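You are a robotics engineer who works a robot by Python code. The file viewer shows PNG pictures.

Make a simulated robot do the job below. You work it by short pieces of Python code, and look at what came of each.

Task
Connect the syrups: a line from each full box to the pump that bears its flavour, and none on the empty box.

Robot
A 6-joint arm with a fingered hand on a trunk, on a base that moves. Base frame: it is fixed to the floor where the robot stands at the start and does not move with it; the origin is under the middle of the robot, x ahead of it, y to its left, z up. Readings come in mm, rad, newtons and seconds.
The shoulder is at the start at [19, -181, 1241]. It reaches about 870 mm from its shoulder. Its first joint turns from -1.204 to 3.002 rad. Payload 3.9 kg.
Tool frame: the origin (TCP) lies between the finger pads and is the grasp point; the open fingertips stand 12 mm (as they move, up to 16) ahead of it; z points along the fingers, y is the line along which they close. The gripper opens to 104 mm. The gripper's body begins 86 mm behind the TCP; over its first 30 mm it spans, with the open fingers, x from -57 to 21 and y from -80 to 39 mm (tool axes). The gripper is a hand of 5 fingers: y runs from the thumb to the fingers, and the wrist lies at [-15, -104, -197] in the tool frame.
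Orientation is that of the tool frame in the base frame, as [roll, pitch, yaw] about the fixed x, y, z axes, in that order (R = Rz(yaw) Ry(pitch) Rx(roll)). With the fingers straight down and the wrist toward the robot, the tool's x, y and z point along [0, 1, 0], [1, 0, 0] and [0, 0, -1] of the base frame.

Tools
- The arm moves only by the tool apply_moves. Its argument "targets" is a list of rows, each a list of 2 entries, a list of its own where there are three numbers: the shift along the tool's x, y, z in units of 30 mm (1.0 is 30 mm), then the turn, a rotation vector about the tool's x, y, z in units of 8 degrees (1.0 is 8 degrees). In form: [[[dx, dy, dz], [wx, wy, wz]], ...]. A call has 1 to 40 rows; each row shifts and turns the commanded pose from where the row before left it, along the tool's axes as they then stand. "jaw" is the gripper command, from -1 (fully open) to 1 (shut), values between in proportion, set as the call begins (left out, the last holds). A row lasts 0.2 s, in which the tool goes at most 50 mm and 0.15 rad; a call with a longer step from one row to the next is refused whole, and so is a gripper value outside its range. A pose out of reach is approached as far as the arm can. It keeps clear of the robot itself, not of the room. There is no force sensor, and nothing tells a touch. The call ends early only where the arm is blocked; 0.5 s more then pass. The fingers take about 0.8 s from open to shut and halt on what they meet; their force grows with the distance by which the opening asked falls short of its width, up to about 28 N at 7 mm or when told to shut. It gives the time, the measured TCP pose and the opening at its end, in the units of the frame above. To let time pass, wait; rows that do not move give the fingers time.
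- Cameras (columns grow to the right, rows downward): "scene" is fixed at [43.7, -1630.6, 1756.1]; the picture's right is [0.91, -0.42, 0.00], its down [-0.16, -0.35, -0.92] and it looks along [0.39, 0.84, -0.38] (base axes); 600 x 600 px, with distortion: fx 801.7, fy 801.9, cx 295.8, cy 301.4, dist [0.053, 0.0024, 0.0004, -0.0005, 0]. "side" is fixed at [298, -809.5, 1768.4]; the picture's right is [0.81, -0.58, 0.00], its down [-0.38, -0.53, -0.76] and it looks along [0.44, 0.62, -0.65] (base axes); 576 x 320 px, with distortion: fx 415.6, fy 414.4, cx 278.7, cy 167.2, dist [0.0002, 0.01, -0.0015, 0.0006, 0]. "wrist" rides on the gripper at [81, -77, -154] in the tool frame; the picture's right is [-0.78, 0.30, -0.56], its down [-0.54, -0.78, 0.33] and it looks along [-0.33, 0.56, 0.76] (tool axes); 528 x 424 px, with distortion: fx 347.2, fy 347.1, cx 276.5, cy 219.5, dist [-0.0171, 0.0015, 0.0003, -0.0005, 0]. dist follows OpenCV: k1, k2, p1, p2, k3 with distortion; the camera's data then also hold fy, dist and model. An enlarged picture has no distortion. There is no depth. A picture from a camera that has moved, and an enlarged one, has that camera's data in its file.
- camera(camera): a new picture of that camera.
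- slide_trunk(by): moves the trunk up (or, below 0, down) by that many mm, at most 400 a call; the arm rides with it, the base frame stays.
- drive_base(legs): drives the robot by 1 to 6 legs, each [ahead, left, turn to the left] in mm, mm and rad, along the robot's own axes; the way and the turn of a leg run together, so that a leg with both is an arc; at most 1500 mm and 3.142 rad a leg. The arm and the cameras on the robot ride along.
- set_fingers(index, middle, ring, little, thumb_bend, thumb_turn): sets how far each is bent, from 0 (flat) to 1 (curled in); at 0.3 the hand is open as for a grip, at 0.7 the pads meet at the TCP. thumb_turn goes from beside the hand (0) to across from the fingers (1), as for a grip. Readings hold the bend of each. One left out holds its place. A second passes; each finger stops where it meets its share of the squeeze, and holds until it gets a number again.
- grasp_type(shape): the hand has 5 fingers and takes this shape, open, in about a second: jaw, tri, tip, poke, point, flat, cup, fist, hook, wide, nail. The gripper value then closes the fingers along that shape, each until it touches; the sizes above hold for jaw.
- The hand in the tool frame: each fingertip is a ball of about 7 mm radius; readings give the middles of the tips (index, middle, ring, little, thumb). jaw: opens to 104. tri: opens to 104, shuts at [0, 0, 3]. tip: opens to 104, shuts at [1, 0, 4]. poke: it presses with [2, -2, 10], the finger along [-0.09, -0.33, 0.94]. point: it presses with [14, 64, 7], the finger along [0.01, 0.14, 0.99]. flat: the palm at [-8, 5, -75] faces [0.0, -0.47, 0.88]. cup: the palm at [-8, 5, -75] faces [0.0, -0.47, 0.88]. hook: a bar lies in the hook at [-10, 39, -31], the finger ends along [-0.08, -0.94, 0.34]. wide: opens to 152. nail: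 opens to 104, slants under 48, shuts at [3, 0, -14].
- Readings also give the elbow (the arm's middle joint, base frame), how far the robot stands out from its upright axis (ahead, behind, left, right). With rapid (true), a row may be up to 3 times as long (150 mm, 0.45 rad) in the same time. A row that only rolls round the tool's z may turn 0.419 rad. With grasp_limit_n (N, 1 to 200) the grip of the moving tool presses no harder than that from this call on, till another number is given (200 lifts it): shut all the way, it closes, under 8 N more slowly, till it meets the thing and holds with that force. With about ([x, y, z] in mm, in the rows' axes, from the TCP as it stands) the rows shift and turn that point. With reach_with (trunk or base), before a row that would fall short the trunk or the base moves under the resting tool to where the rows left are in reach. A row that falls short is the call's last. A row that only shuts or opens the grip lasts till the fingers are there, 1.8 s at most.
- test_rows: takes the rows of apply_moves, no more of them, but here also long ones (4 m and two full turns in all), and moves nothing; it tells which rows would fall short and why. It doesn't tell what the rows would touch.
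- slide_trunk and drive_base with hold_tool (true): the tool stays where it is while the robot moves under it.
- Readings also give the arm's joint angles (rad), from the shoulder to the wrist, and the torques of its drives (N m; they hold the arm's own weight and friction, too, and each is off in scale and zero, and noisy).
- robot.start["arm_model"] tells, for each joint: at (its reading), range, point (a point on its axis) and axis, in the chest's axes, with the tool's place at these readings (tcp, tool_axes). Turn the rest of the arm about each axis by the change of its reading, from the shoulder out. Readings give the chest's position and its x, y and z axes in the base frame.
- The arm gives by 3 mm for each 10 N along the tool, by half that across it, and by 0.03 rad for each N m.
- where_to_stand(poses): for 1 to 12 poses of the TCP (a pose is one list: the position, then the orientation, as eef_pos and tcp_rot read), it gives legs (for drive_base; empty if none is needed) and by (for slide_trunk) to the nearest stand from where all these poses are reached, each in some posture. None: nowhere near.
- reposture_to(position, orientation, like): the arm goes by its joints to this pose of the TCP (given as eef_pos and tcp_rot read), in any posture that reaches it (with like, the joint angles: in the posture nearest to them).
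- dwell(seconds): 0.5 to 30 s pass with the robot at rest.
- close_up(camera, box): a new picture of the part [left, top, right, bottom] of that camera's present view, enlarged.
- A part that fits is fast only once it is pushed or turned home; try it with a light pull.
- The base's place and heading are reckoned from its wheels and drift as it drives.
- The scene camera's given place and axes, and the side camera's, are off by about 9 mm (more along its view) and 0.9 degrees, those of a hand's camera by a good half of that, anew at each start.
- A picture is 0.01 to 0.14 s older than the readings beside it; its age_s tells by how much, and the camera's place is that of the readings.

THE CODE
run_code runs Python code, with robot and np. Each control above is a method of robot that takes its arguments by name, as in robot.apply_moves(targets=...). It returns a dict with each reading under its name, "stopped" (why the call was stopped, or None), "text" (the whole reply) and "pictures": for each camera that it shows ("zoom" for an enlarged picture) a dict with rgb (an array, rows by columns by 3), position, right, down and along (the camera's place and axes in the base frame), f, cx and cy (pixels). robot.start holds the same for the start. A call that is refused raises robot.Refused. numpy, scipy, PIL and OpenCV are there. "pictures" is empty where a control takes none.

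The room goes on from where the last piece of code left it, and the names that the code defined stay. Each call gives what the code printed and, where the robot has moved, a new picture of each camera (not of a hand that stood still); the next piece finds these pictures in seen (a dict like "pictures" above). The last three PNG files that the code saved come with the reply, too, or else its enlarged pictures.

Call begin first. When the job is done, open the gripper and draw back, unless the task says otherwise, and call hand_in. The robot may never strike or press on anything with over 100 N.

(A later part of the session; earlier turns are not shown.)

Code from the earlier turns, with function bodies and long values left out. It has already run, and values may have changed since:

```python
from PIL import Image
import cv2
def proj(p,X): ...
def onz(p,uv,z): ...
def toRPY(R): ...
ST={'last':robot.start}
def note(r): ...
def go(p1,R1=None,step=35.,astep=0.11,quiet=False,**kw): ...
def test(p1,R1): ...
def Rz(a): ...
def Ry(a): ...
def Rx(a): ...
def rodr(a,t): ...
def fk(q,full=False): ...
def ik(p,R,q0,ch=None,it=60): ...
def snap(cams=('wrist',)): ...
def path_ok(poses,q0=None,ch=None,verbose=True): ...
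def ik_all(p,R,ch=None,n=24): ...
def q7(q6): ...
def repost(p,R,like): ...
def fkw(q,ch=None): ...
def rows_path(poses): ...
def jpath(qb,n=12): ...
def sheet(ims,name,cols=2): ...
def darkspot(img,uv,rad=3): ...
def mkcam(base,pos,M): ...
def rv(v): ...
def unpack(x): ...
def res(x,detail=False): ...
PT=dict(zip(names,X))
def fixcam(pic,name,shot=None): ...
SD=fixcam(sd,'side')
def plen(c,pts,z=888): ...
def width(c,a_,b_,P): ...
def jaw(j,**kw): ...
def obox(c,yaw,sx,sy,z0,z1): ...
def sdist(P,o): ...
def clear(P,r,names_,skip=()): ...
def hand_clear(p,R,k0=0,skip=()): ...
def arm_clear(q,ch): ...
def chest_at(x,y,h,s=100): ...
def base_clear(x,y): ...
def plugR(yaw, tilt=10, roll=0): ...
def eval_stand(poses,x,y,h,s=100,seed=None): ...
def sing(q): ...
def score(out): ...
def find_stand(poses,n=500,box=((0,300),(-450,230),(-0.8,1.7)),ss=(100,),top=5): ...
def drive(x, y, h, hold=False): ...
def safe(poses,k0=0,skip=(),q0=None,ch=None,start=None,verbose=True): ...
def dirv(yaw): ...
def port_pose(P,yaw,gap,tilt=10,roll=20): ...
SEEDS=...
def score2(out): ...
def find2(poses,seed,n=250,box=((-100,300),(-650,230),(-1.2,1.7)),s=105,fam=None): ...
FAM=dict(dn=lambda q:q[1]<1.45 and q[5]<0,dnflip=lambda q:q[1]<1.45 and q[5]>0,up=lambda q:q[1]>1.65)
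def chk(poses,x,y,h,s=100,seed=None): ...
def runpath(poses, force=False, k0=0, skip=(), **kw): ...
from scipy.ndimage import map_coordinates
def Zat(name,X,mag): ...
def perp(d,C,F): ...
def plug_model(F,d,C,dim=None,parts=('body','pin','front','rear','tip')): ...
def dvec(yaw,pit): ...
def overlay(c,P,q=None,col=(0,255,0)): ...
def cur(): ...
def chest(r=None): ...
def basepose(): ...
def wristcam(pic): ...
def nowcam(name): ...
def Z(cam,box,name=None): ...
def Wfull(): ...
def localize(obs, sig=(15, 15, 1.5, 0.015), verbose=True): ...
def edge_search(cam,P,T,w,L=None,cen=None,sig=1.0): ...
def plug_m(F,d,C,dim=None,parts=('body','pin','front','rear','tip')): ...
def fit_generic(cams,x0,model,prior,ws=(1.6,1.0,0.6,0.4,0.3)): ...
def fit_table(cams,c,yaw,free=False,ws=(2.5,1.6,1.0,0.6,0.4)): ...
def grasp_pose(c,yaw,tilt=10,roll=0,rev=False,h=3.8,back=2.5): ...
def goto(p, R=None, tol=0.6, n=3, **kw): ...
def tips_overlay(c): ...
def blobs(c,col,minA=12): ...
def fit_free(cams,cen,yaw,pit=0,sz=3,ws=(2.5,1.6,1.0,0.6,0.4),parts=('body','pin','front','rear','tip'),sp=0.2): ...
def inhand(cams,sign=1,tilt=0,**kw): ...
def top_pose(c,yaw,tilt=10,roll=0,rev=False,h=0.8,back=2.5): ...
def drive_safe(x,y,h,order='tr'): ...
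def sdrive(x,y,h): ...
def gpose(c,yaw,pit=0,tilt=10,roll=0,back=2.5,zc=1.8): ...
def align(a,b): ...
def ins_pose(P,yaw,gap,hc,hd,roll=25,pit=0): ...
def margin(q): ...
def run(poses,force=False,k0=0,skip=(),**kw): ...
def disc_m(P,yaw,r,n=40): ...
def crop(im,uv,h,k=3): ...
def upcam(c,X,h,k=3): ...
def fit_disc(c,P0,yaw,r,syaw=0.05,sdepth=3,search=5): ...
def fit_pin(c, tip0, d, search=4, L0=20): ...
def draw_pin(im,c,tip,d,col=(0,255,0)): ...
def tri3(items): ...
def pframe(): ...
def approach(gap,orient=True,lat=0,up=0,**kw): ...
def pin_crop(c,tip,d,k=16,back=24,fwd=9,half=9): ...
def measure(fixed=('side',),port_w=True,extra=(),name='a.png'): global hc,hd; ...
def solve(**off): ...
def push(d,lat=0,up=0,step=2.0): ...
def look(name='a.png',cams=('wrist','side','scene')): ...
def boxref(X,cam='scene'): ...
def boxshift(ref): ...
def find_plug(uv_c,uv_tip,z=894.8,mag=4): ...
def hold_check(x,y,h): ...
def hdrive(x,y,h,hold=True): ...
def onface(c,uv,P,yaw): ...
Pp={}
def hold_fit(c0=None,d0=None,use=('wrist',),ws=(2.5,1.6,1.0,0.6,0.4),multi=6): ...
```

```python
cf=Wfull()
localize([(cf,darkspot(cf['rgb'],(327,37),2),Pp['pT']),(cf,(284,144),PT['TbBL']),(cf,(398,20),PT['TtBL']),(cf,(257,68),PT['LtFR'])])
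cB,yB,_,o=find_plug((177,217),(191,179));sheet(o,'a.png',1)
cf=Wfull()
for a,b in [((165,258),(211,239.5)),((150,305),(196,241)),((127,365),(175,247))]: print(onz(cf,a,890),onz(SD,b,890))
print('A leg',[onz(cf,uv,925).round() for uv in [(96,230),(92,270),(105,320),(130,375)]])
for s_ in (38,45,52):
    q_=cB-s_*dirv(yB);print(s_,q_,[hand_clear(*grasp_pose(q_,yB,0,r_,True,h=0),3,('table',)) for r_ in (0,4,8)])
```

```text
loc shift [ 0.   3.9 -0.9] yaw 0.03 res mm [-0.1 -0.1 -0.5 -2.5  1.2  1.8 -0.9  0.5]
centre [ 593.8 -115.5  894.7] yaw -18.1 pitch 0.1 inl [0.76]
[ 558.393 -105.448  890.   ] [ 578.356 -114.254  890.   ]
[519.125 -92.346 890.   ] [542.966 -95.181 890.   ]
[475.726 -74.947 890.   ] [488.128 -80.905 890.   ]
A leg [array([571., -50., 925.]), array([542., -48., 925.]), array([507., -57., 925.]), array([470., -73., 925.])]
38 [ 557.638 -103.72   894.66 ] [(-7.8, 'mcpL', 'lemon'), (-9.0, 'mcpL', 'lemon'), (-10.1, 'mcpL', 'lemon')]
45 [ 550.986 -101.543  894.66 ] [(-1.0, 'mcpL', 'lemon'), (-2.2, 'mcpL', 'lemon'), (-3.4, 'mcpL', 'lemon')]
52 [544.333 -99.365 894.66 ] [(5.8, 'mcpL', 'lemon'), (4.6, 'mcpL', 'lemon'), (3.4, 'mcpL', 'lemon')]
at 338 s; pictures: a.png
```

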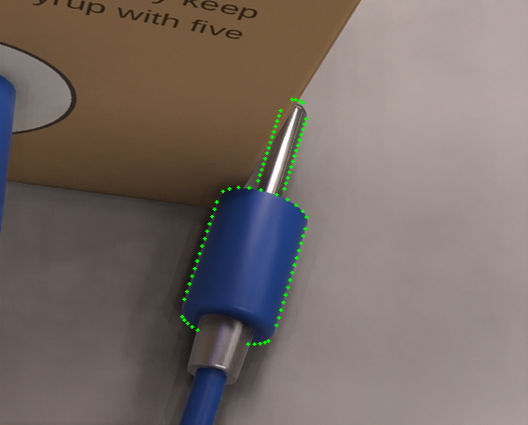

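```python
q_=np.array([535.5,-97,0]);p,R=grasp_pose(q_,-18.5,0,2,True,h=-0.6);print(p,hand_clear(p,R,3,('table',)))
jaw(0.6)
if run([(np.array([515,-120,1000.]),plugR(120,0,2)),(p+[0,-4,50],R)],k0=3):
    cw=Zat('wrist',[540,-98,890],3);im=cw['rgb'].copy()
    for X in ([535.5,-97,890],[555,-103.5,892],[515,-90.2,889]):cv2.drawMarker(im,tuple(proj(cw,X)[0].round().astype(int).tolist()),(0,255,0),cv2.MARKER_CROSS,9,1)
    cs=Zat('side',[540,-98,890],6);sheet([im,cs['rgb'],Zat('scene',[540,-98,890],6)['rgb']],'a.png',3)
```

```text
[535.5 -97.  894.2] (14.1, 'mcpL', 'lemon')
jaw 0.6 w 18.3 [0.62, 0.63, 0.95, 0.96, 0.63, 1.0] [[9.5, 16.4, 3.2], [-9.6, 15.7, 4.8], [-24.8, -7.0, -55.8], [-36.6, -8.4, -62.0], [0.4, -16.9, 3.8]]
[ 515. -120. 1000.] err 0.0 marg 0.47 sing 26 [-0.19  1.2   1.94  1.   -0.92  0.28] (38.6, 'pipM', 'lemon') (171.3, 'fore', 'cola')
[ 536. -101.  944.] err 0.0 marg 0.61 sing 40 [ 0.26  0.82  1.48  1.28 -1.39 -0.9 ] (13.8, 'mcpL', 'lemon') (109.4, 'fore', 'lemon')
t 342.5 pos [ 510.  -129.1 1001.5] rot [-3.105 -0.001  2.087] w 19.3 stop None
   err [ 0.656 -0.981 -0.443] [0.001 0.112 0.385]
t 344.9 pos [ 529.1 -109.4  945.2] rot [-3.112 -0.001  2.803] w 19.3 stop None
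   err [-1.024 -0.014 -0.943] [ 0.307 -0.043 -0.091]
at 345 s; pictures: scene, wrist, side, a.png
```

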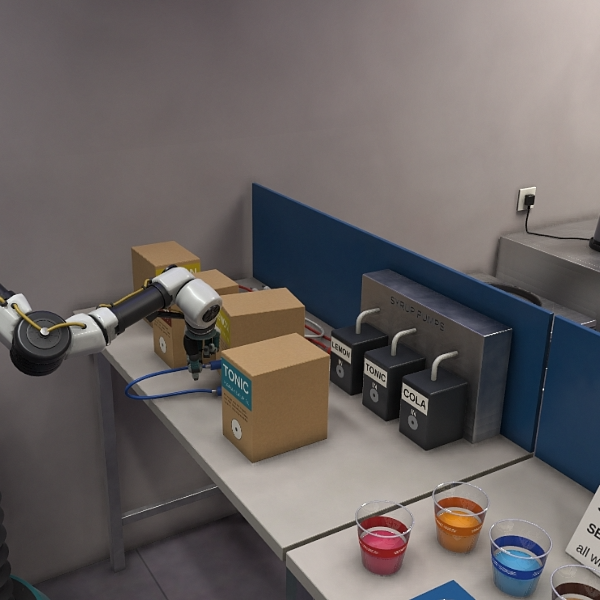

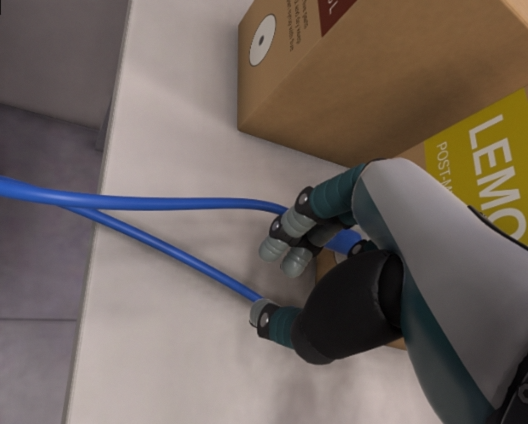

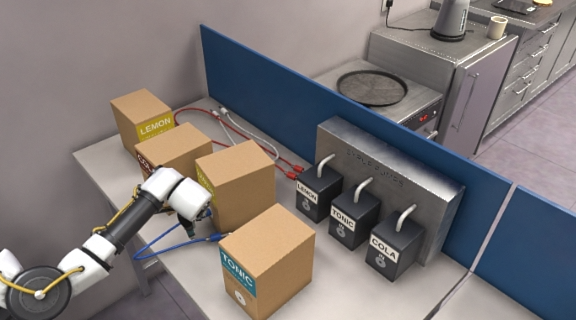

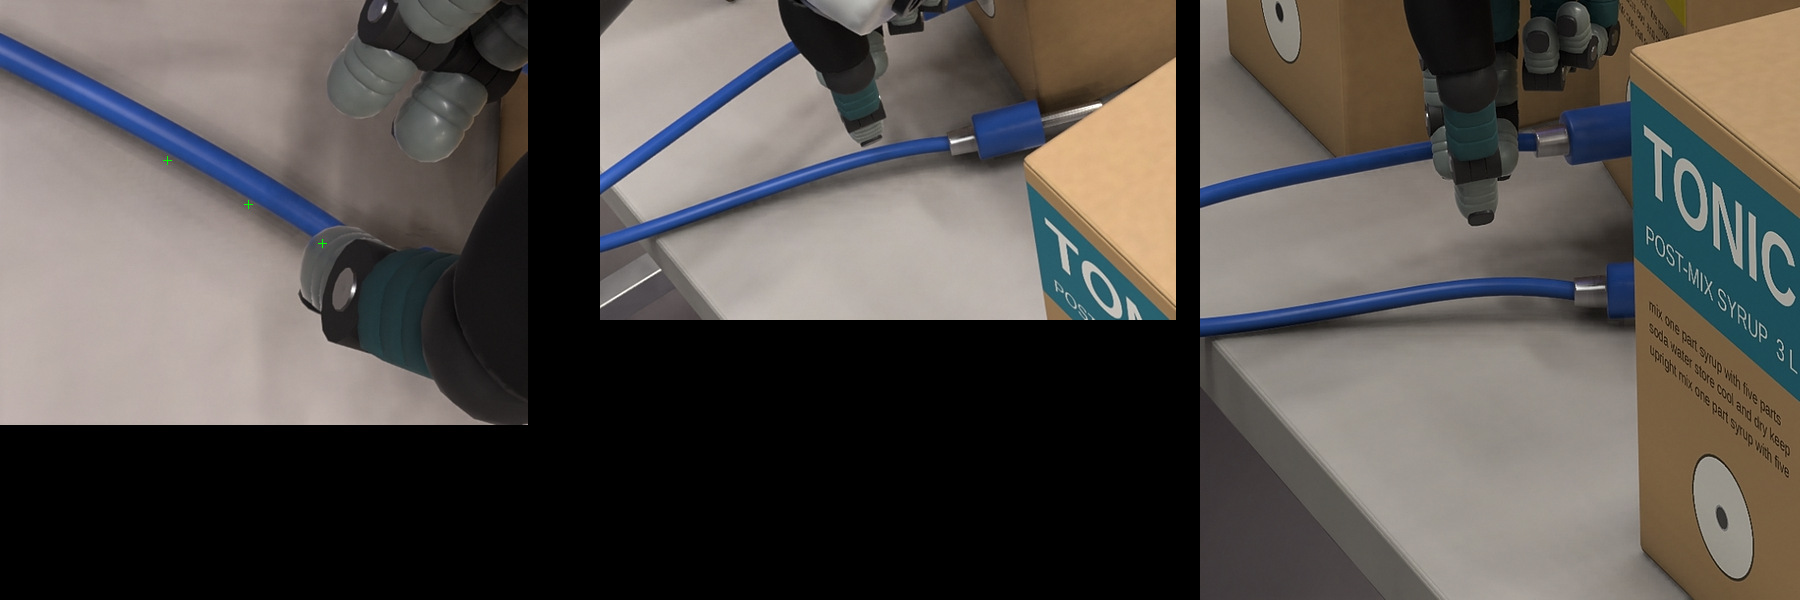

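```python
from scipy.ndimage import distance_transform_edt as edt
def cable_pt(cw,uv,c2,col,zr=(886,910)):
    D=edt(blobs(c2,col));zs=np.arange(*zr,0.25);P=np.array([onz(cw,uv,z) for z in zs]);u=proj(c2,P);v=map_coordinates(D,[u[:,1],u[:,0]],order=1);return P[v.argmax()],v.max()
for uv in [(178,139),(258,184),(320,220)]:print(cable_pt(cw,uv,cs,'blue'))
Q=cable_pt(cw,(258,184),cs,'blue')[0]
p,R=grasp_pose(Q,-19,0,2,True,h=0.2);print(p)
goto(p+[0,0,15],R,step=10,n=1);goto(p,R,step=5,n=1)
jaw(1.0,grasp_limit_n=12);note(robot.dwell(seconds=0.5))
goto(cur()[0]-20*dirv(-19)+[0,-8,15],step=5,n=1);print(ST['last']['fingertips'])
p,R=cur();sheet([Zat('wrist',p,3)['rgb'],Zat('scene',p,6)['rgb'],Zat('side',p,6)['rgb']],'a.png',3)
```

```text
(array([517.219, -84.647, 888.   ]), np.float64(7.0168277712585665))
(array([537.995, -91.728, 889.25 ]), np.float64(7.005705595233776))
(array([557.074, -96.949, 886.5  ]), np.float64(7.0))
[537.995 -91.728 895.   ]
goto 1 at [538.5 -92.8 910.7] err [ 0.5 -1.   0.7] [-0.3 -0.1 -0.1] w 19.3 None
goto 1 at [538.8 -90.6 899. ] err [0.8 1.2 4. ] [ 0.3  0.1 -0.2] w 19.5 None
jaw 1.0 w 0.2 [0.66, 0.69, 0.95, 0.96, 0.7, 1.0] [[10.0, 4.6, 5.1], [-7.8, 6.3, 6.0], [-24.7, -7.2, -54.9], [-37.2, -8.1, -61.9], [1.6, -12.4, 5.1]]
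goto 1 at [520.7 -91.5 910.3] err [0.4 0.2 0.1] [-0.  -0.1 -0. ] w 0.2 None
[[9.7, 4.6, 4.8], [-7.4, 5.9, 5.1], [-25.1, -5.3, -65.0], [-37.0, -6.5, -71.0], [0.0, -10.4, 5.1]]
at 350 s; pictures: scene, wrist, side, a.png
```

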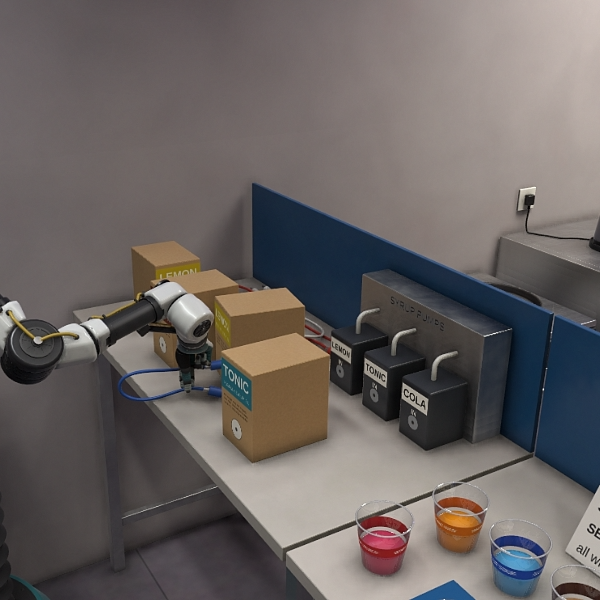

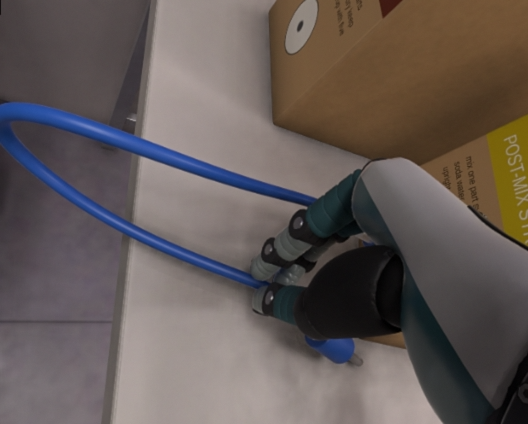

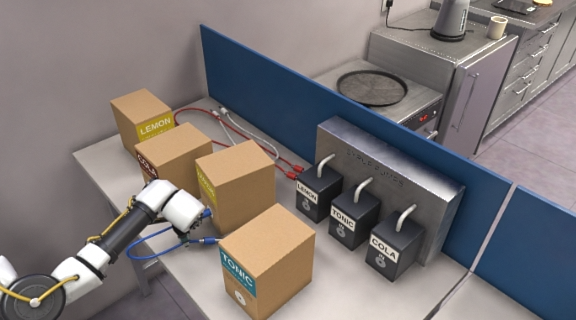

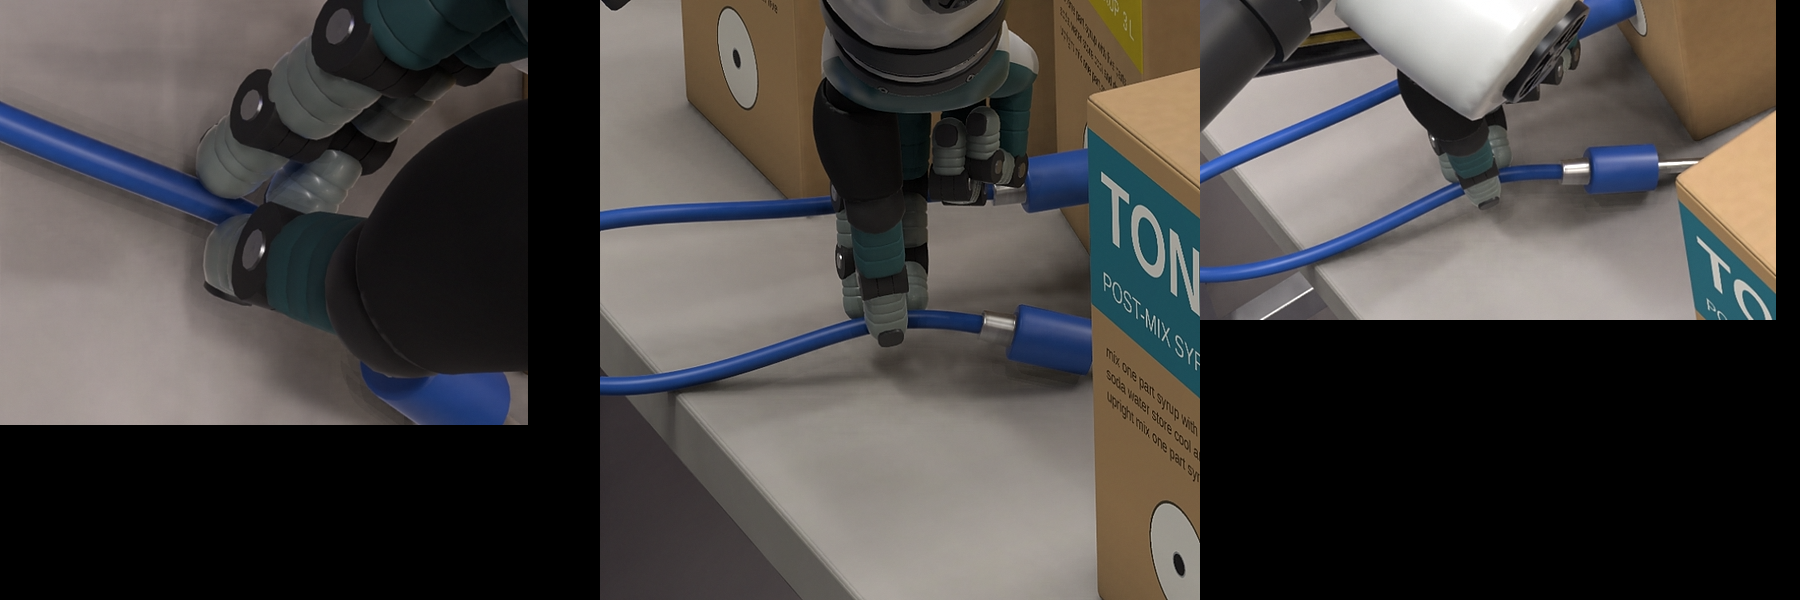

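```python
if run([(np.array([490,-108,902.]),plugR(175,0,2)),(np.array([464,-118,900.]),plugR(188,0,2))],k0=3,skip=('table',),step=6,astep=0.05):
    p,R=cur();a1=Zat('scene',p+[40,0,0],5)['rgb']
    jaw(0.5);note(robot.dwell(seconds=1))
    goto(cur()[0]+[10,-8,45],n=1)
    sheet([a1,Zat('scene',p+[40,0,0],5)['rgb'],Zat('side',p+[40,0,0],5)['rgb']],'a.png',3)
```

```text
[ 490. -108.  902.] err 0.0 marg 0.60 sing 81 [ 0.14  0.83  1.5   1.38 -1.41 -1.15] (23.7, 'wrist', 'tonic') (94.8, 'fore', 'tonic')
[ 464. -118.  900.] err 0.0 marg 0.50 sing 77 [ 0.12  0.86  1.51  1.45 -1.51 -1.35] (20.1, 'wrist', 'tonic') (90.6, 'fore', 'tonic')
t 352.0 pos [ 482.5 -117.1  904.9] rot [-3.109 -0.003  3.048] w 0.2 stop None
   err [-2.011 -1.37   0.957] [0.146 0.16  0.446]
t 353.3 pos [ 458.5 -123.   901.8] rot [-3.106  0.003 -3.019] w 0.2 stop None
   err [ 0.075  2.391 -0.143] [-0.015 -0.176 -0.167]
jaw 0.5 w 25.8 [0.59, 0.6, 0.95, 0.97, 0.6, 1.0] [[8.9, 21.3, 4.0], [-8.8, 21.1, 4.0], [-25.0, -6.8, -56.6], [-36.9, -8.2, -62.2], [0.3, -21.7, 2.6]]
goto 1 at [ 472.2 -124.6  943.5] err [-1.9 -0.9 -1.5] [0. 0. 0.] w 25.3 None
at 357 s; pictures: scene, wrist, side, a.png
```

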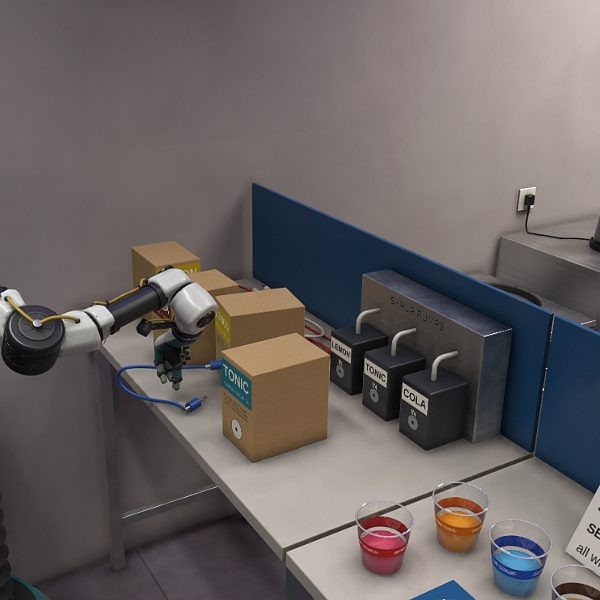

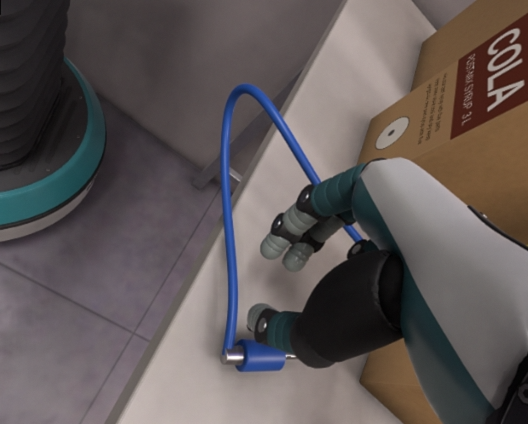

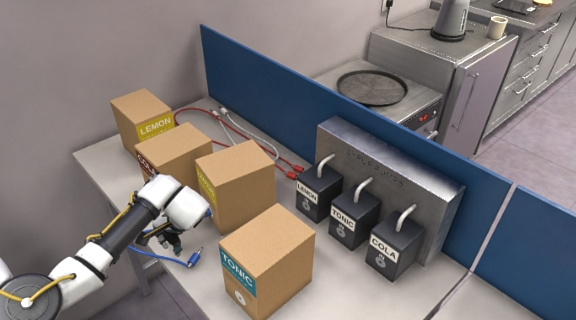

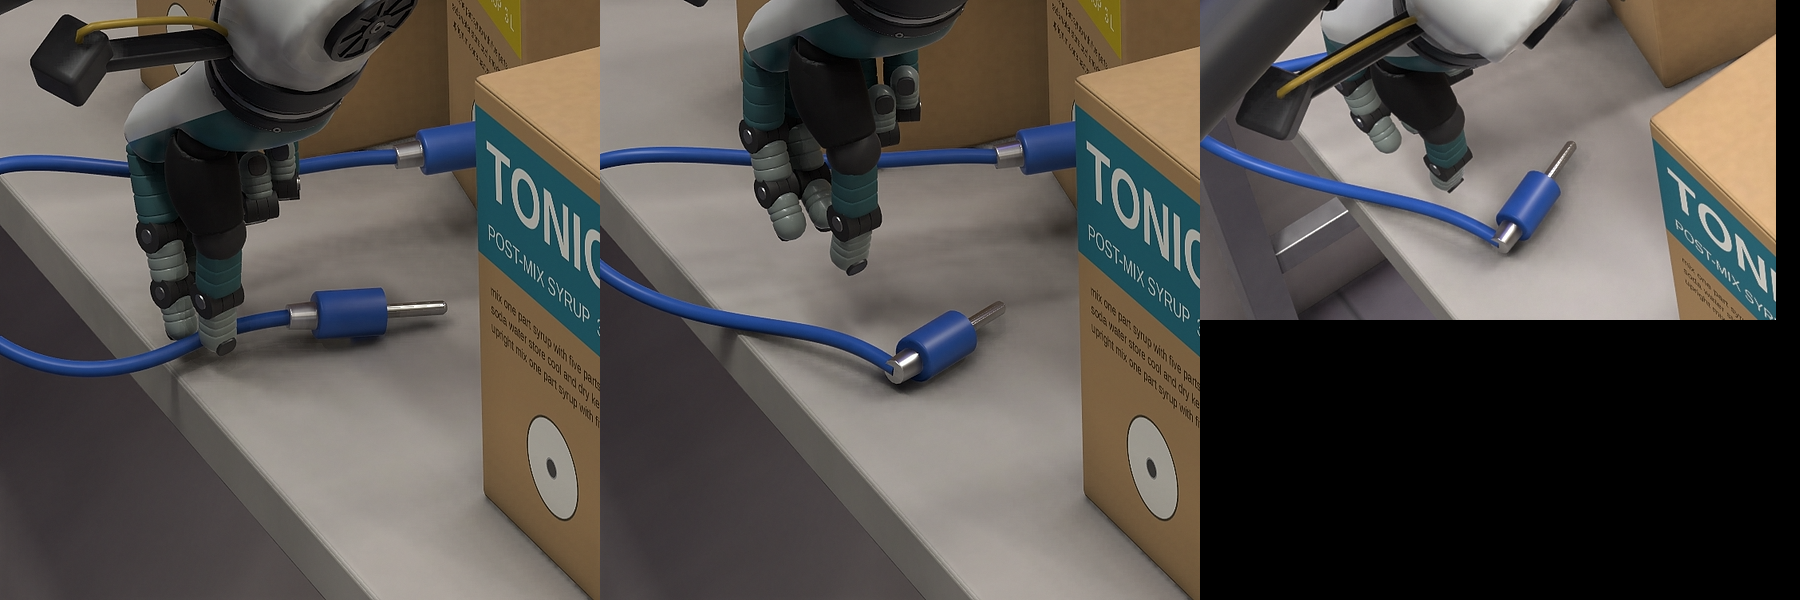

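```python
cf=Wfull();X=onz(cf,(262,356),894.8);Xr=onz(cf,(224,356),894.8);yaw=np.degrees(np.arctan2(*(X-Xr)[[1,0]]))
cB,yB,_,o=fit_free([Zat('scene',X,6),Zat('side',X,6)],X,yaw,0,sz=0.3,sp=0.05,ws=(4,3,2,1.2,0.6))
g=gpose(cB,yB,0,11,0);print(hand_clear(*g,3,('table',)))
jaw(0.25)
if run([(np.array([490,-140,990.]),plugR(130,0,0)),(np.array([495,-140,985.]),plugR(70,5,0)),(g[0]+[0,0,35],g[1])],k0=3):
    cB,yB,pB,o=fit_free([Zat('wrist',cB+10*dirv(yB),3.5)],cB,yB,0,sz=0.3,sp=0.03,ws=(4,3,2,1.2,0.6));sheet(o,'a.png',1)
    safe([gpose(cB,yB,0,11,0)],3,('table',))
```

```text
centre [ 508.9 -150.1  894.2] yaw 31.4 pitch -0.8 inl [0.97, 1.0]
(65.9, 'pipM', 'tonic')
jaw 0.25 w 35.7 [0.55, 0.55, 0.95, 0.97, 0.56, 1.0] [[8.6, 26.7, 3.5], [-9.3, 27.6, 4.1], [-25.0, -6.8, -56.6], [-36.9, -8.2, -62.2], [0.5, -27.2, 3.6]]
[ 490. -140.  990.] err 49.7 marg 0.47 sing 4 [-0.27  1.27  1.96  1.28 -0.78 -0.03] (41.3, 'wrist', 'tonic') (110.9, 'fore', 'tonic')
[ 495. -140.  985.] err 100.3 marg 0.41 sing 0 [-0.25  0.97  2.06  0.36 -1.29  1.25] (62.9, 'pipI', 'lemon') (184.3, 'fore', 'tonic')
[ 506. -152.  931.] err 0.0 marg 0.46 sing 48 [-0.01  0.52  1.8  -0.11 -1.55  1.55] (56.6, 'thumb', 'table') (110.3, 'fore', 'cola')
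NOT RUN
at 357 s; pictures: scene, wrist, side, 496_zoom.png, 497_zoom.png
```

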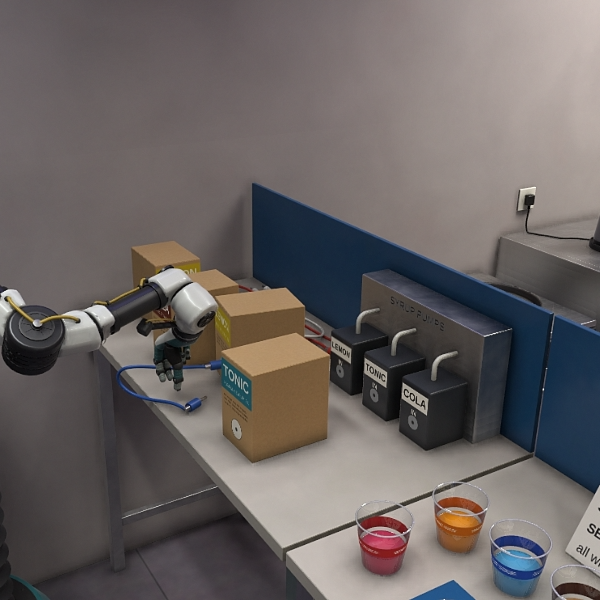

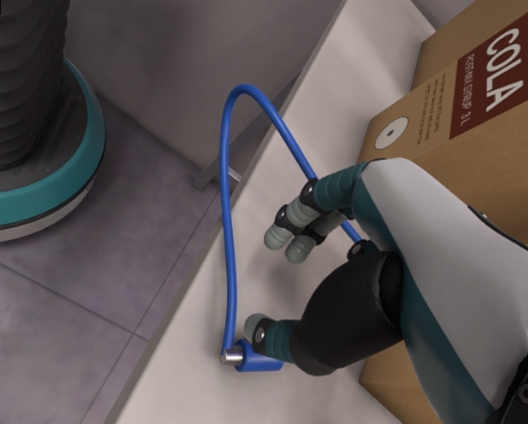

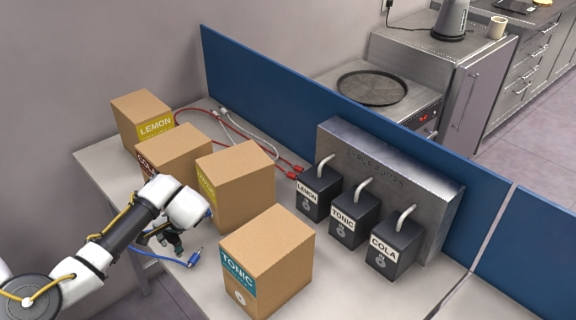

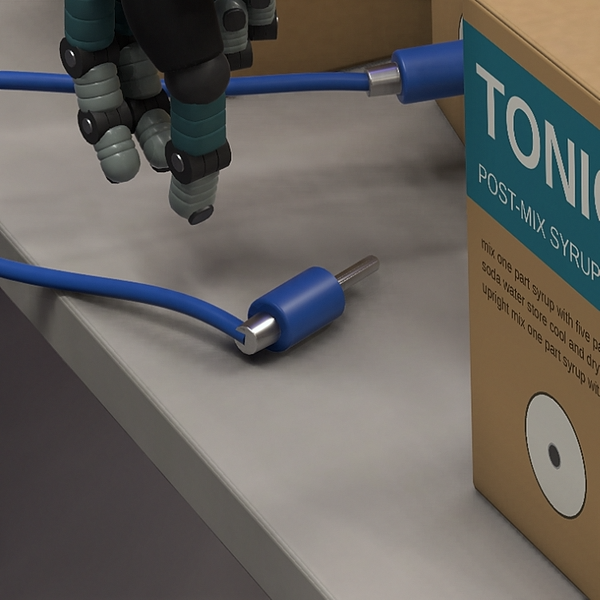

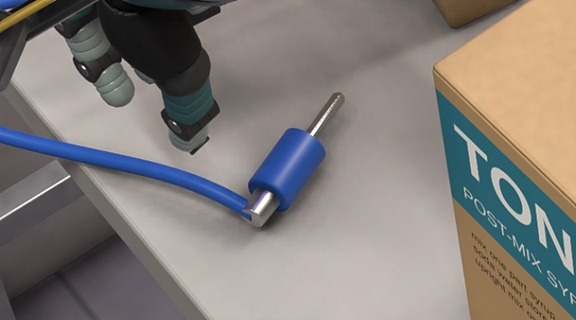

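```python
if run([(np.array([520,-100,985.]),plugR(170,0,3)),(np.array([530,-85,990.]),plugR(110,0,5)),(np.array([530,-100,990.]),plugR(60,5,3)),(g[0]+[0,0,35],g[1])],k0=3):
    cB,yB,pB,o=fit_free([Zat('wrist',cB+10*dirv(yB),3.5)],cB,yB,0,sz=0.3,sp=0.03,ws=(4,3,2,1.2,0.6));sheet(o,'a.png',1)
    safe([gpose(cB,yB,0,11,0)],3,('table',))
```

```text
[ 520. -100.  985.] err 0.0 marg 0.48 sing 71 [ 0.27  0.9   1.58  1.38 -1.5  -0.93] (30.6, 'mcpL', 'lemon') (116.1, 'fore', 'tonic')
[530. -85. 990.] err 0.0 marg 0.55 sing 69 [ 0.1   0.78  1.88  0.68 -1.35  0.28] (24.6, 'mcpL', 'lemon') (145.9, 'fore', 'lemon')
[ 530. -100.  990.] err 0.0 marg 0.40 sing 76 [ 0.14  0.55  1.88  0.11 -1.61  1.02] (22.9, 'pipM', 'lemon') (112.4, 'fore', 'cola')
[ 506. -152.  931.] err 0.0 marg 0.41 sing 89 [-0.01  0.52  1.8  -0.11 -1.55  1.55] (29.3, 'pipI', 'lemon') (107.6, 'fore', 'cola')
t 358.4 pos [ 516.4 -107.9  986.2] rot [-3.088 -0.001  2.955] w 35.7 stop None
   err [ 1.756  0.307 -0.743] [-0.06   0.069  0.118]
t 361.0 pos [524.5 -94.6 994.2] rot [-3.059 -0.004  1.904] w 35.7 stop None
   err [-0.332 -1.28   2.257] [ 0.307 -0.174 -0.101]
t 363.1 pos [ 525.8 -107.   992.4] rot [-3.092 -0.087  1.032] w 35.7 stop None
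   err [1.143 1.34  0.457] [-0.092 -0.142  0.185]
t 364.6 pos [ 497.7 -160.6  931.4] rot [ 3.135 -0.19   0.536] w 35.7 stop None
   err [-2.635 -1.036 -1.479] [-0.376 -0.097  0.023]
centre [ 510.9 -146.3  894.1] yaw 29.9 pitch -0.9 inl [0.7]
[ 508. -148.  896.] err 0.0 marg 0.50 sing 109 [ 0.01  0.44  1.69 -0.19 -1.47  1.56] (67.4, 'pipM', 'tonic') (102.8, 'fore', 'cola')
at 365 s; pictures: scene, wrist, side, a.png
```

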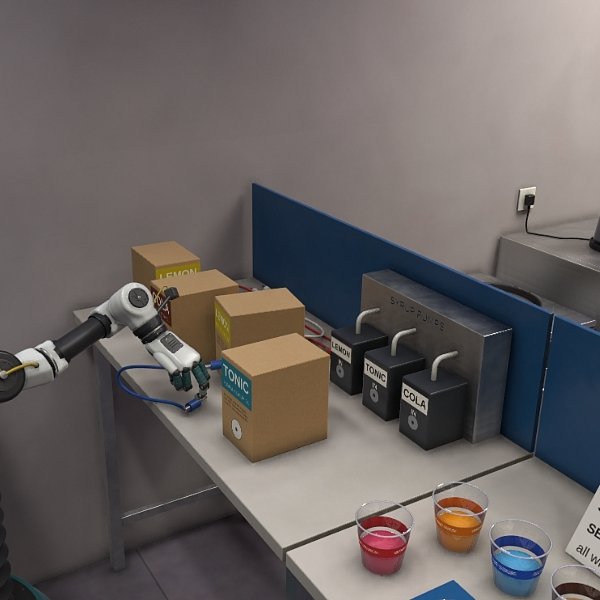

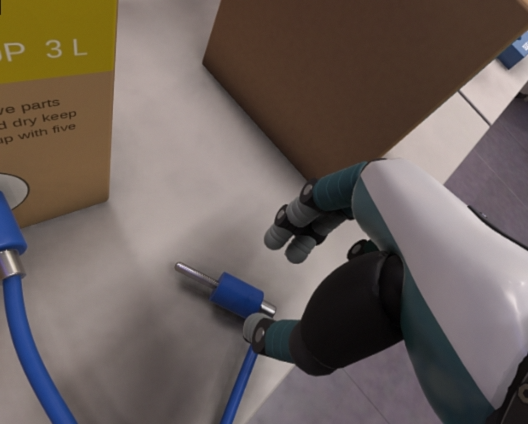

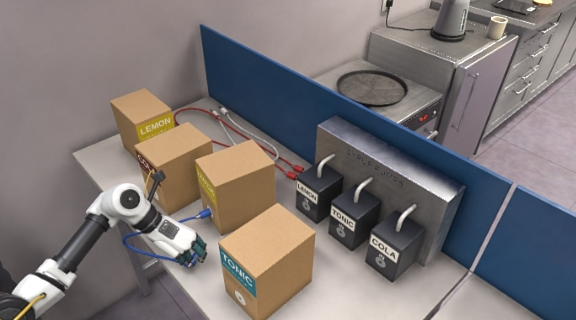

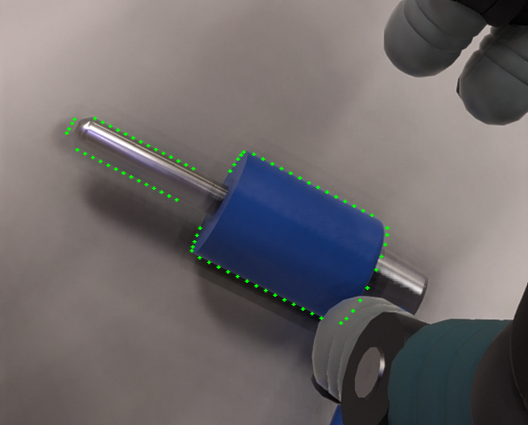

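```python
import inspect
print(cur()); print(basepose())
names=[n for n,v in globals().items() if inspect.isfunction(v) and v.__module__ in ('__main__',None,globals().get('__name__'))]
import time
```

```text
(array([ 503.802, -152.652,  929.457]), array([[ 0.837,  0.522,  0.164],
       [ 0.513, -0.853,  0.093],
       [ 0.189,  0.006, -0.982]]))
[-51.314 120.942   0.407]
zoom (cam, box, name)
camK (p)
camR (p)
ray (p, uv)
proj (p, X)
tri (obs)
onz (p, uv, z)
RPY (r)
toRPY (R)
cur ()
rows_to (p0, R0, p1, R1, step=35.0, astep=0.11, n=None)
show (r, full=False)
note (r)
go (p1, R1=None, step=35.0, astep=0.11, quiet=False, **kw)
test (p1, R1)
Rz (a)
Ry (a)
Rx (a)
rodr (a, t)
fk (q, full=False)
chest (r=None)
ik (p, R, q0, ch=None, it=60)
margin (q)
snap (cams=('wrist',))
path_ok (poses, q0=None, ch=None, verbose=True)
ik_all (p, R, ch=None, n=24)
q7 (q6)
repost (p, R, like)
fkw (q, ch=None)
rows_path (poses)
jpath (qb, n=12)
sheet (ims, name, cols=2)
darkspot (img, uv, rad=3)
mkcam (base, pos, M)
rv (v)
unpack (x)
res (x, detail=False)
fixcam (pic, name, shot=None)
Z (cam, box, name=None)
plen (c, pts, z=888)
width (c, a_, b_, P)
jaw (j, **kw)
obox (c, yaw, sx, sy, z0, z1)
sdist (P, o)
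clear (P, r, names_, skip=())
hand_clear (p, R, k0=0, skip=())
arm_clear (q, ch)
chest_at (x, y, h, s=100)
base_clear (x, y)
plugR (yaw, tilt=10, roll=0)
eval_stand (poses, x, y, h, s=100, seed=None)
sing (q)
score (out)
find_stand (poses, n=500, box=((0, 300), (-450, 230), (-0.8, 1.7)), ss=(100,), top=5)
basepose ()
drive (x, y, h, hold=False)
safe (poses, k0=0, skip=(), q0=None, ch=None, start=None, verbose=True)
run (poses, force=False, k0=0, skip=(), **kw)
dirv (yaw)
grasp_pose (c, yaw, tilt=10, roll=0, rev=False, h=3.8, back=2.5)
port_pose (P, yaw, gap, tilt=10, roll=20)
score2 (out)
find2 (poses, seed, n=250, box=((-100, 300), (-650, 230), (-1.2, 1.7)), s=105, fam=None)
chk (poses, x, y, h, s=100, seed=None)
runpath (poses, force=False, k0=0, skip=(), **kw)
nowcam (name)
Zat (name, X, mag)
perp (d, C, F)
plug_model (F, d, C, dim=None, parts=('body', 'pin', 'front', 'rear', 'tip'))
edge_search (cam, P, T, w, L=None, cen=None, sig=1.0)
dvec (yaw, pit)
fit_generic (cams, x0, model, prior, ws=(1.6, 1.0, 0.6, 0.4, 0.3))
overlay (c, P, q=None, col=(0, 255, 0))
fit_table (cams, c, yaw, free=False, ws=(2.5, 1.6, 1.0, 0.6, 0.4))
wristcam (pic)
Wfull ()
localize (obs, sig=(15, 15, 1.5, 0.015), verbose=True)
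plug_m (F, d, C, dim=None, parts=('body', 'pin', 'front', 'rear', 'tip'))
goto (p, R=None, tol=0.6, n=3, **kw)
tips_overlay (c)
blobs (c, col, minA=12)
fit_free (cams, cen, yaw, pit=0, sz=3, ws=(2.5, 1.6, 1.0, 0.6, 0.4), parts=('body', 'pin', 'front', 'rear', 'tip'), sp=0.2)
inhand (cams, sign=1, tilt=0, **kw)
top_pose (c, yaw, tilt=10, roll=0, rev=False, h=0.8, back=2.5)
drive_safe (x, y, h, order='tr')
sdrive (x, y, h)
hold_fit (c0=None, d0=None, use=('wrist',), ws=(2.5, 1.6, 1.0, 0.6, 0.4), multi=6)
align (a, b)
ins_pose (P, yaw, gap, hc, hd, roll=25, pit=0)
disc_m (P, yaw, r, n=40)
fit_disc (c, P0, yaw, r, syaw=0.05, sdepth=3, search=5)
crop (im, uv, h, k=3)
upcam (c, X, h, k=3)
fit_pin (c, tip0, d, search=4, L0=20)
draw_pin (im, c, tip, d, col=(0, 255, 0))
tri3 (items)
pframe ()
measure (fixed=('side',), port_w=True, extra=(), name='a.png')
approach (gap, orient=True, lat=0, up=0, **kw)
pin_crop (c, tip, d, k=16, back=24, fwd=9, half=9)
solve (**off)
push (d, lat=0, up=0, step=2.0)
look (name='a.png', cams=('wrist', 'side', 'scene'))
boxref (X, cam='scene')
boxshift (ref)
find_plug (uv_c, uv_tip, z=894.8, mag=4)
hold_check (x, y, h)
hdrive (x, y, h, hold=True)
onface (c, uv, P, yaw)
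cable_pt (cw, uv, c2, col, zr=(886, 910))
at 365 s; pictures: none, as the robot has not moved
```

```python
Image.fromarray(robot.camera(camera='scene')['pictures']['scene']['rgb']).resize((1200,1200),Image.LANCZOS).save('a.png')
Image.fromarray(robot.camera(camera='side')['pictures']['side']['rgb']).resize((1152,640),Image.LANCZOS).save('b.png')
cf=Wfull();Image.fromarray(cf['rgb']).resize((1056,848),Image.LANCZOS).save('c.png')
```

```text
at 365 s; pictures: a.png, b.png, c.png
```

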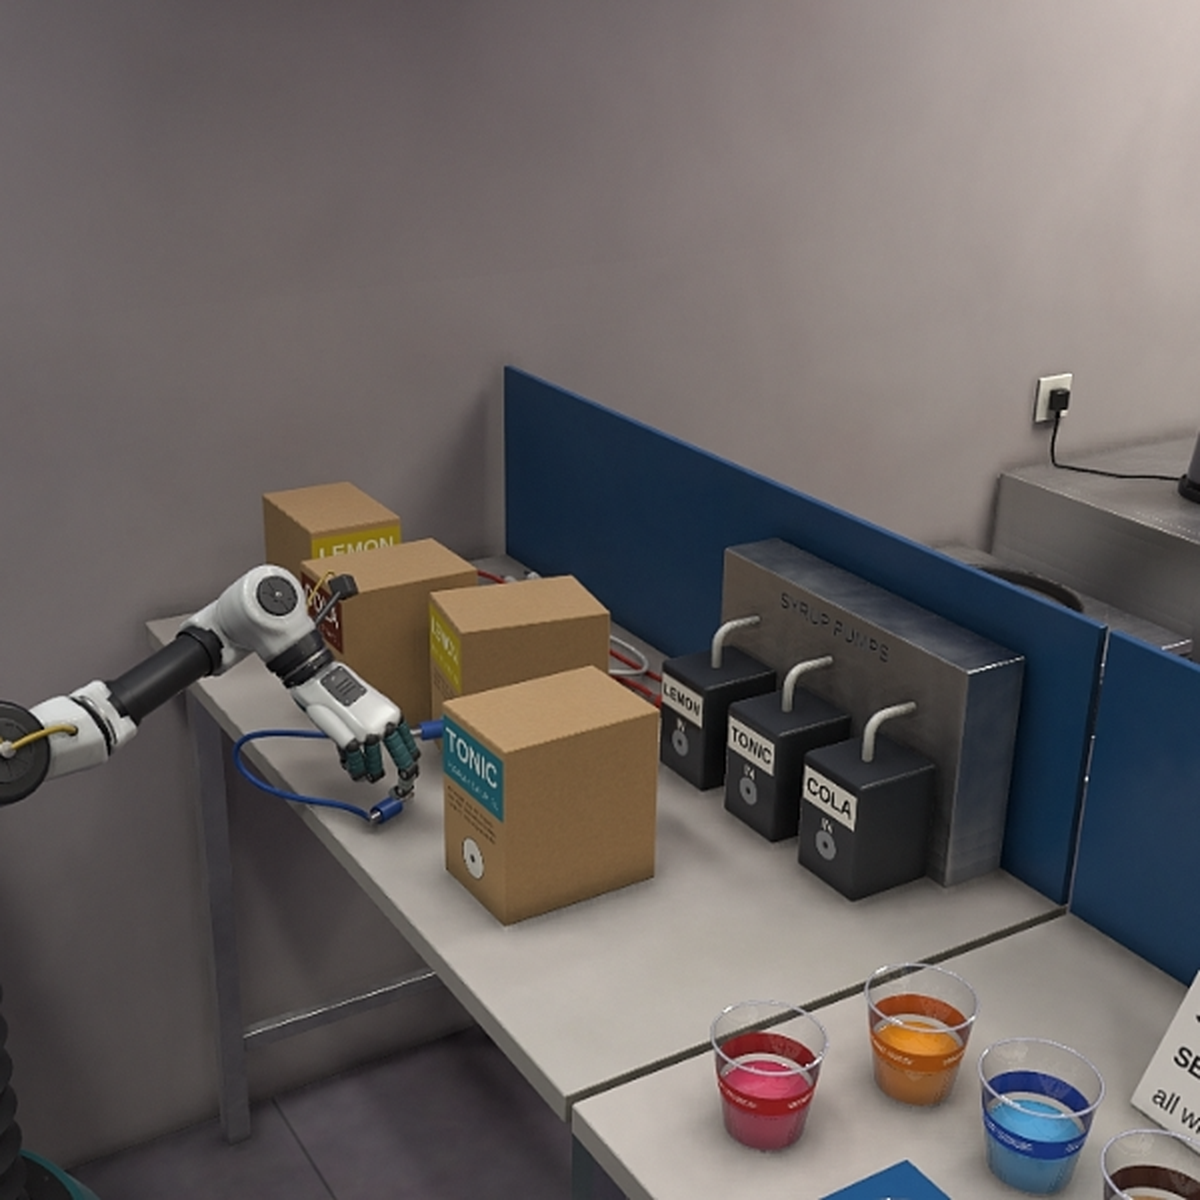

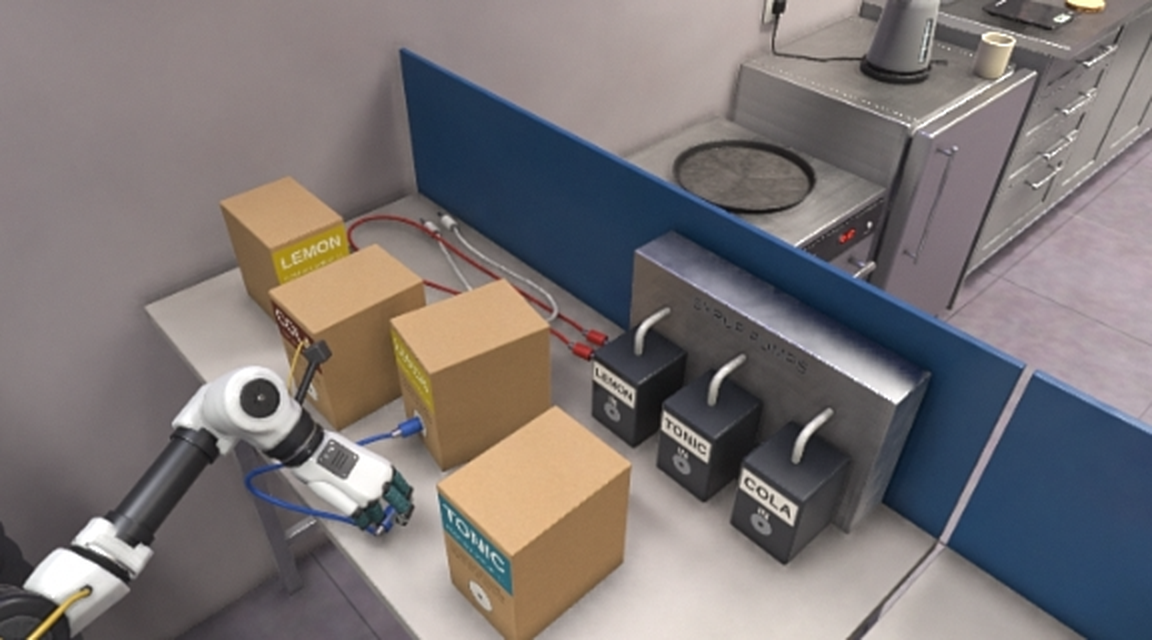

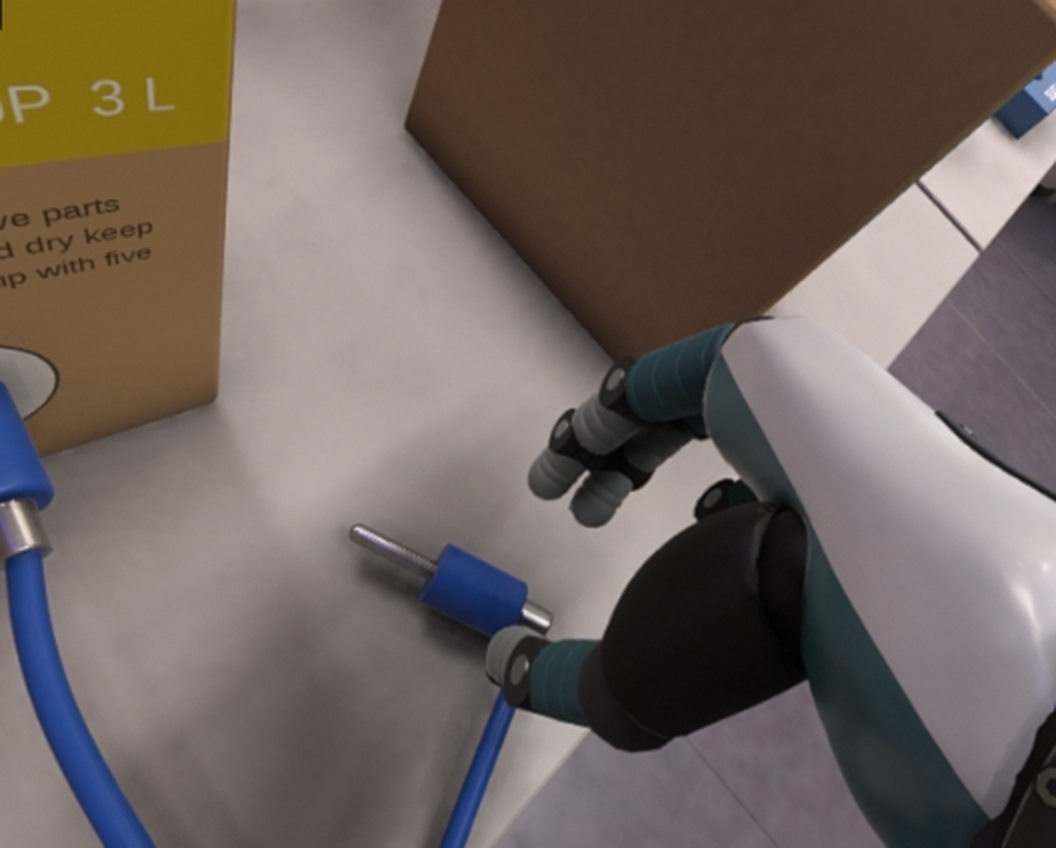

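```python
p,R=gpose(cB,yB,0,11,0)
print(p,ST['last']['fingertips'])
goto(p+[0,0,14],R,step=10,n=2)
c=Zat('wrist',cB+10*dirv(yB),3.6)
cB,yB,o=fit_table([c],cB,yB)
sheet([o[0],tips_overlay(c)],'a.png',2)
```

```text
[ 508.393 -147.717  895.913] [[8.6, 26.7, 3.5], [-9.3, 27.6, 4.1], [-25.0, -6.8, -56.6], [-36.9, -8.2, -62.2], [0.5, -27.2, 3.6]]
goto 2 at [ 510.5 -147.5  909.4] err [ 2.1  0.3 -0.6] [-0.2  0.3 -0. ] w 35.7 None
centre [ 513.4 -146.9  894.8] yaw 30.3 pitch -0.4 dims [10.3 29.5  3.1 29.7] inl [0.65]
at 367 s; pictures: scene, wrist, side, a.png
```

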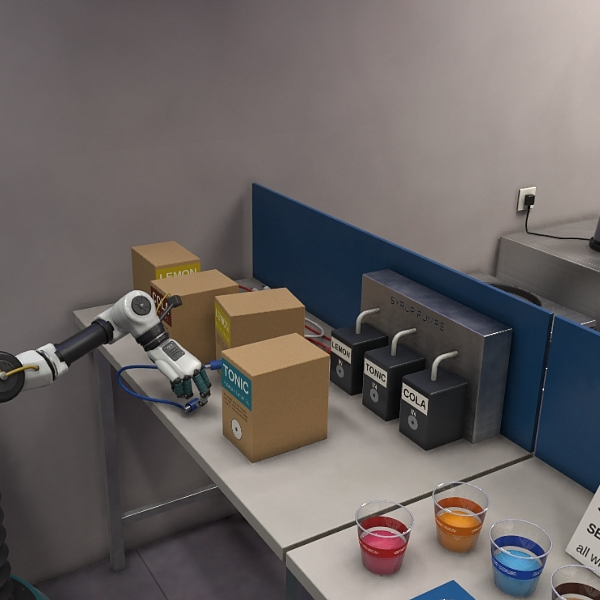

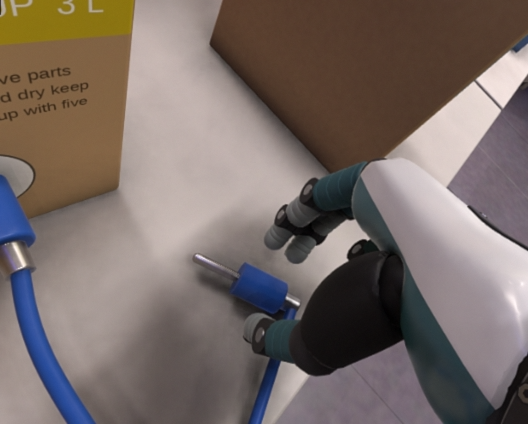

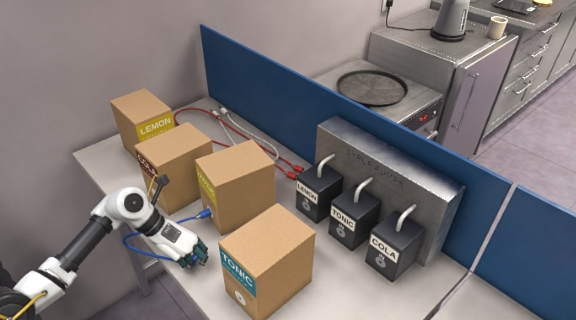

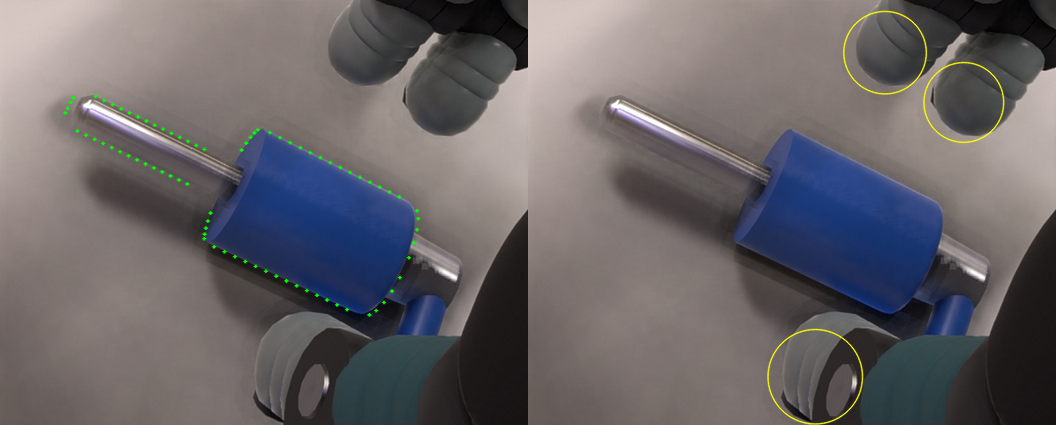

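```python
p,R=gpose(cB,yB,0,11,0)
t0=np.array(ST['last']['joint torques'])
goto(p+[0,0,0.3],R,step=5,n=2,tol=1.0)
print(np.array(ST['last']['joint torques'])-t0, ST['last']['fingertips'])
hc,hd,o=hold_fit()
c=Zat('wrist',cB+10*dirv(yB),3.6)
sheet([o[0],tips_overlay(c),Zat('scene',cB,6)['rgb'],Zat('side',cB,6)['rgb']],'a.png',2)
```

```text
goto 2 at [ 511.5 -149.5  897.8] err [ 0.5 -1.2  0.9] [-0.2 -0.1  0.2] w 35.7 None
[-0.3   0.46  0.09 -0.13  0.05 -0.07  0.02] [[8.6, 26.7, 3.5], [-9.3, 27.6, 4.1], [-25.0, -6.8, -56.6], [-36.9, -8.2, -62.2], [0.5, -27.2, 3.6]]
  in tool: centre [ 1.3 -0.3  5.3] tilt 13.1 side 0.9 tip [44.6  0.4 15.4] inl [0.84]
at 368 s; pictures: scene, wrist, side, a.png
```

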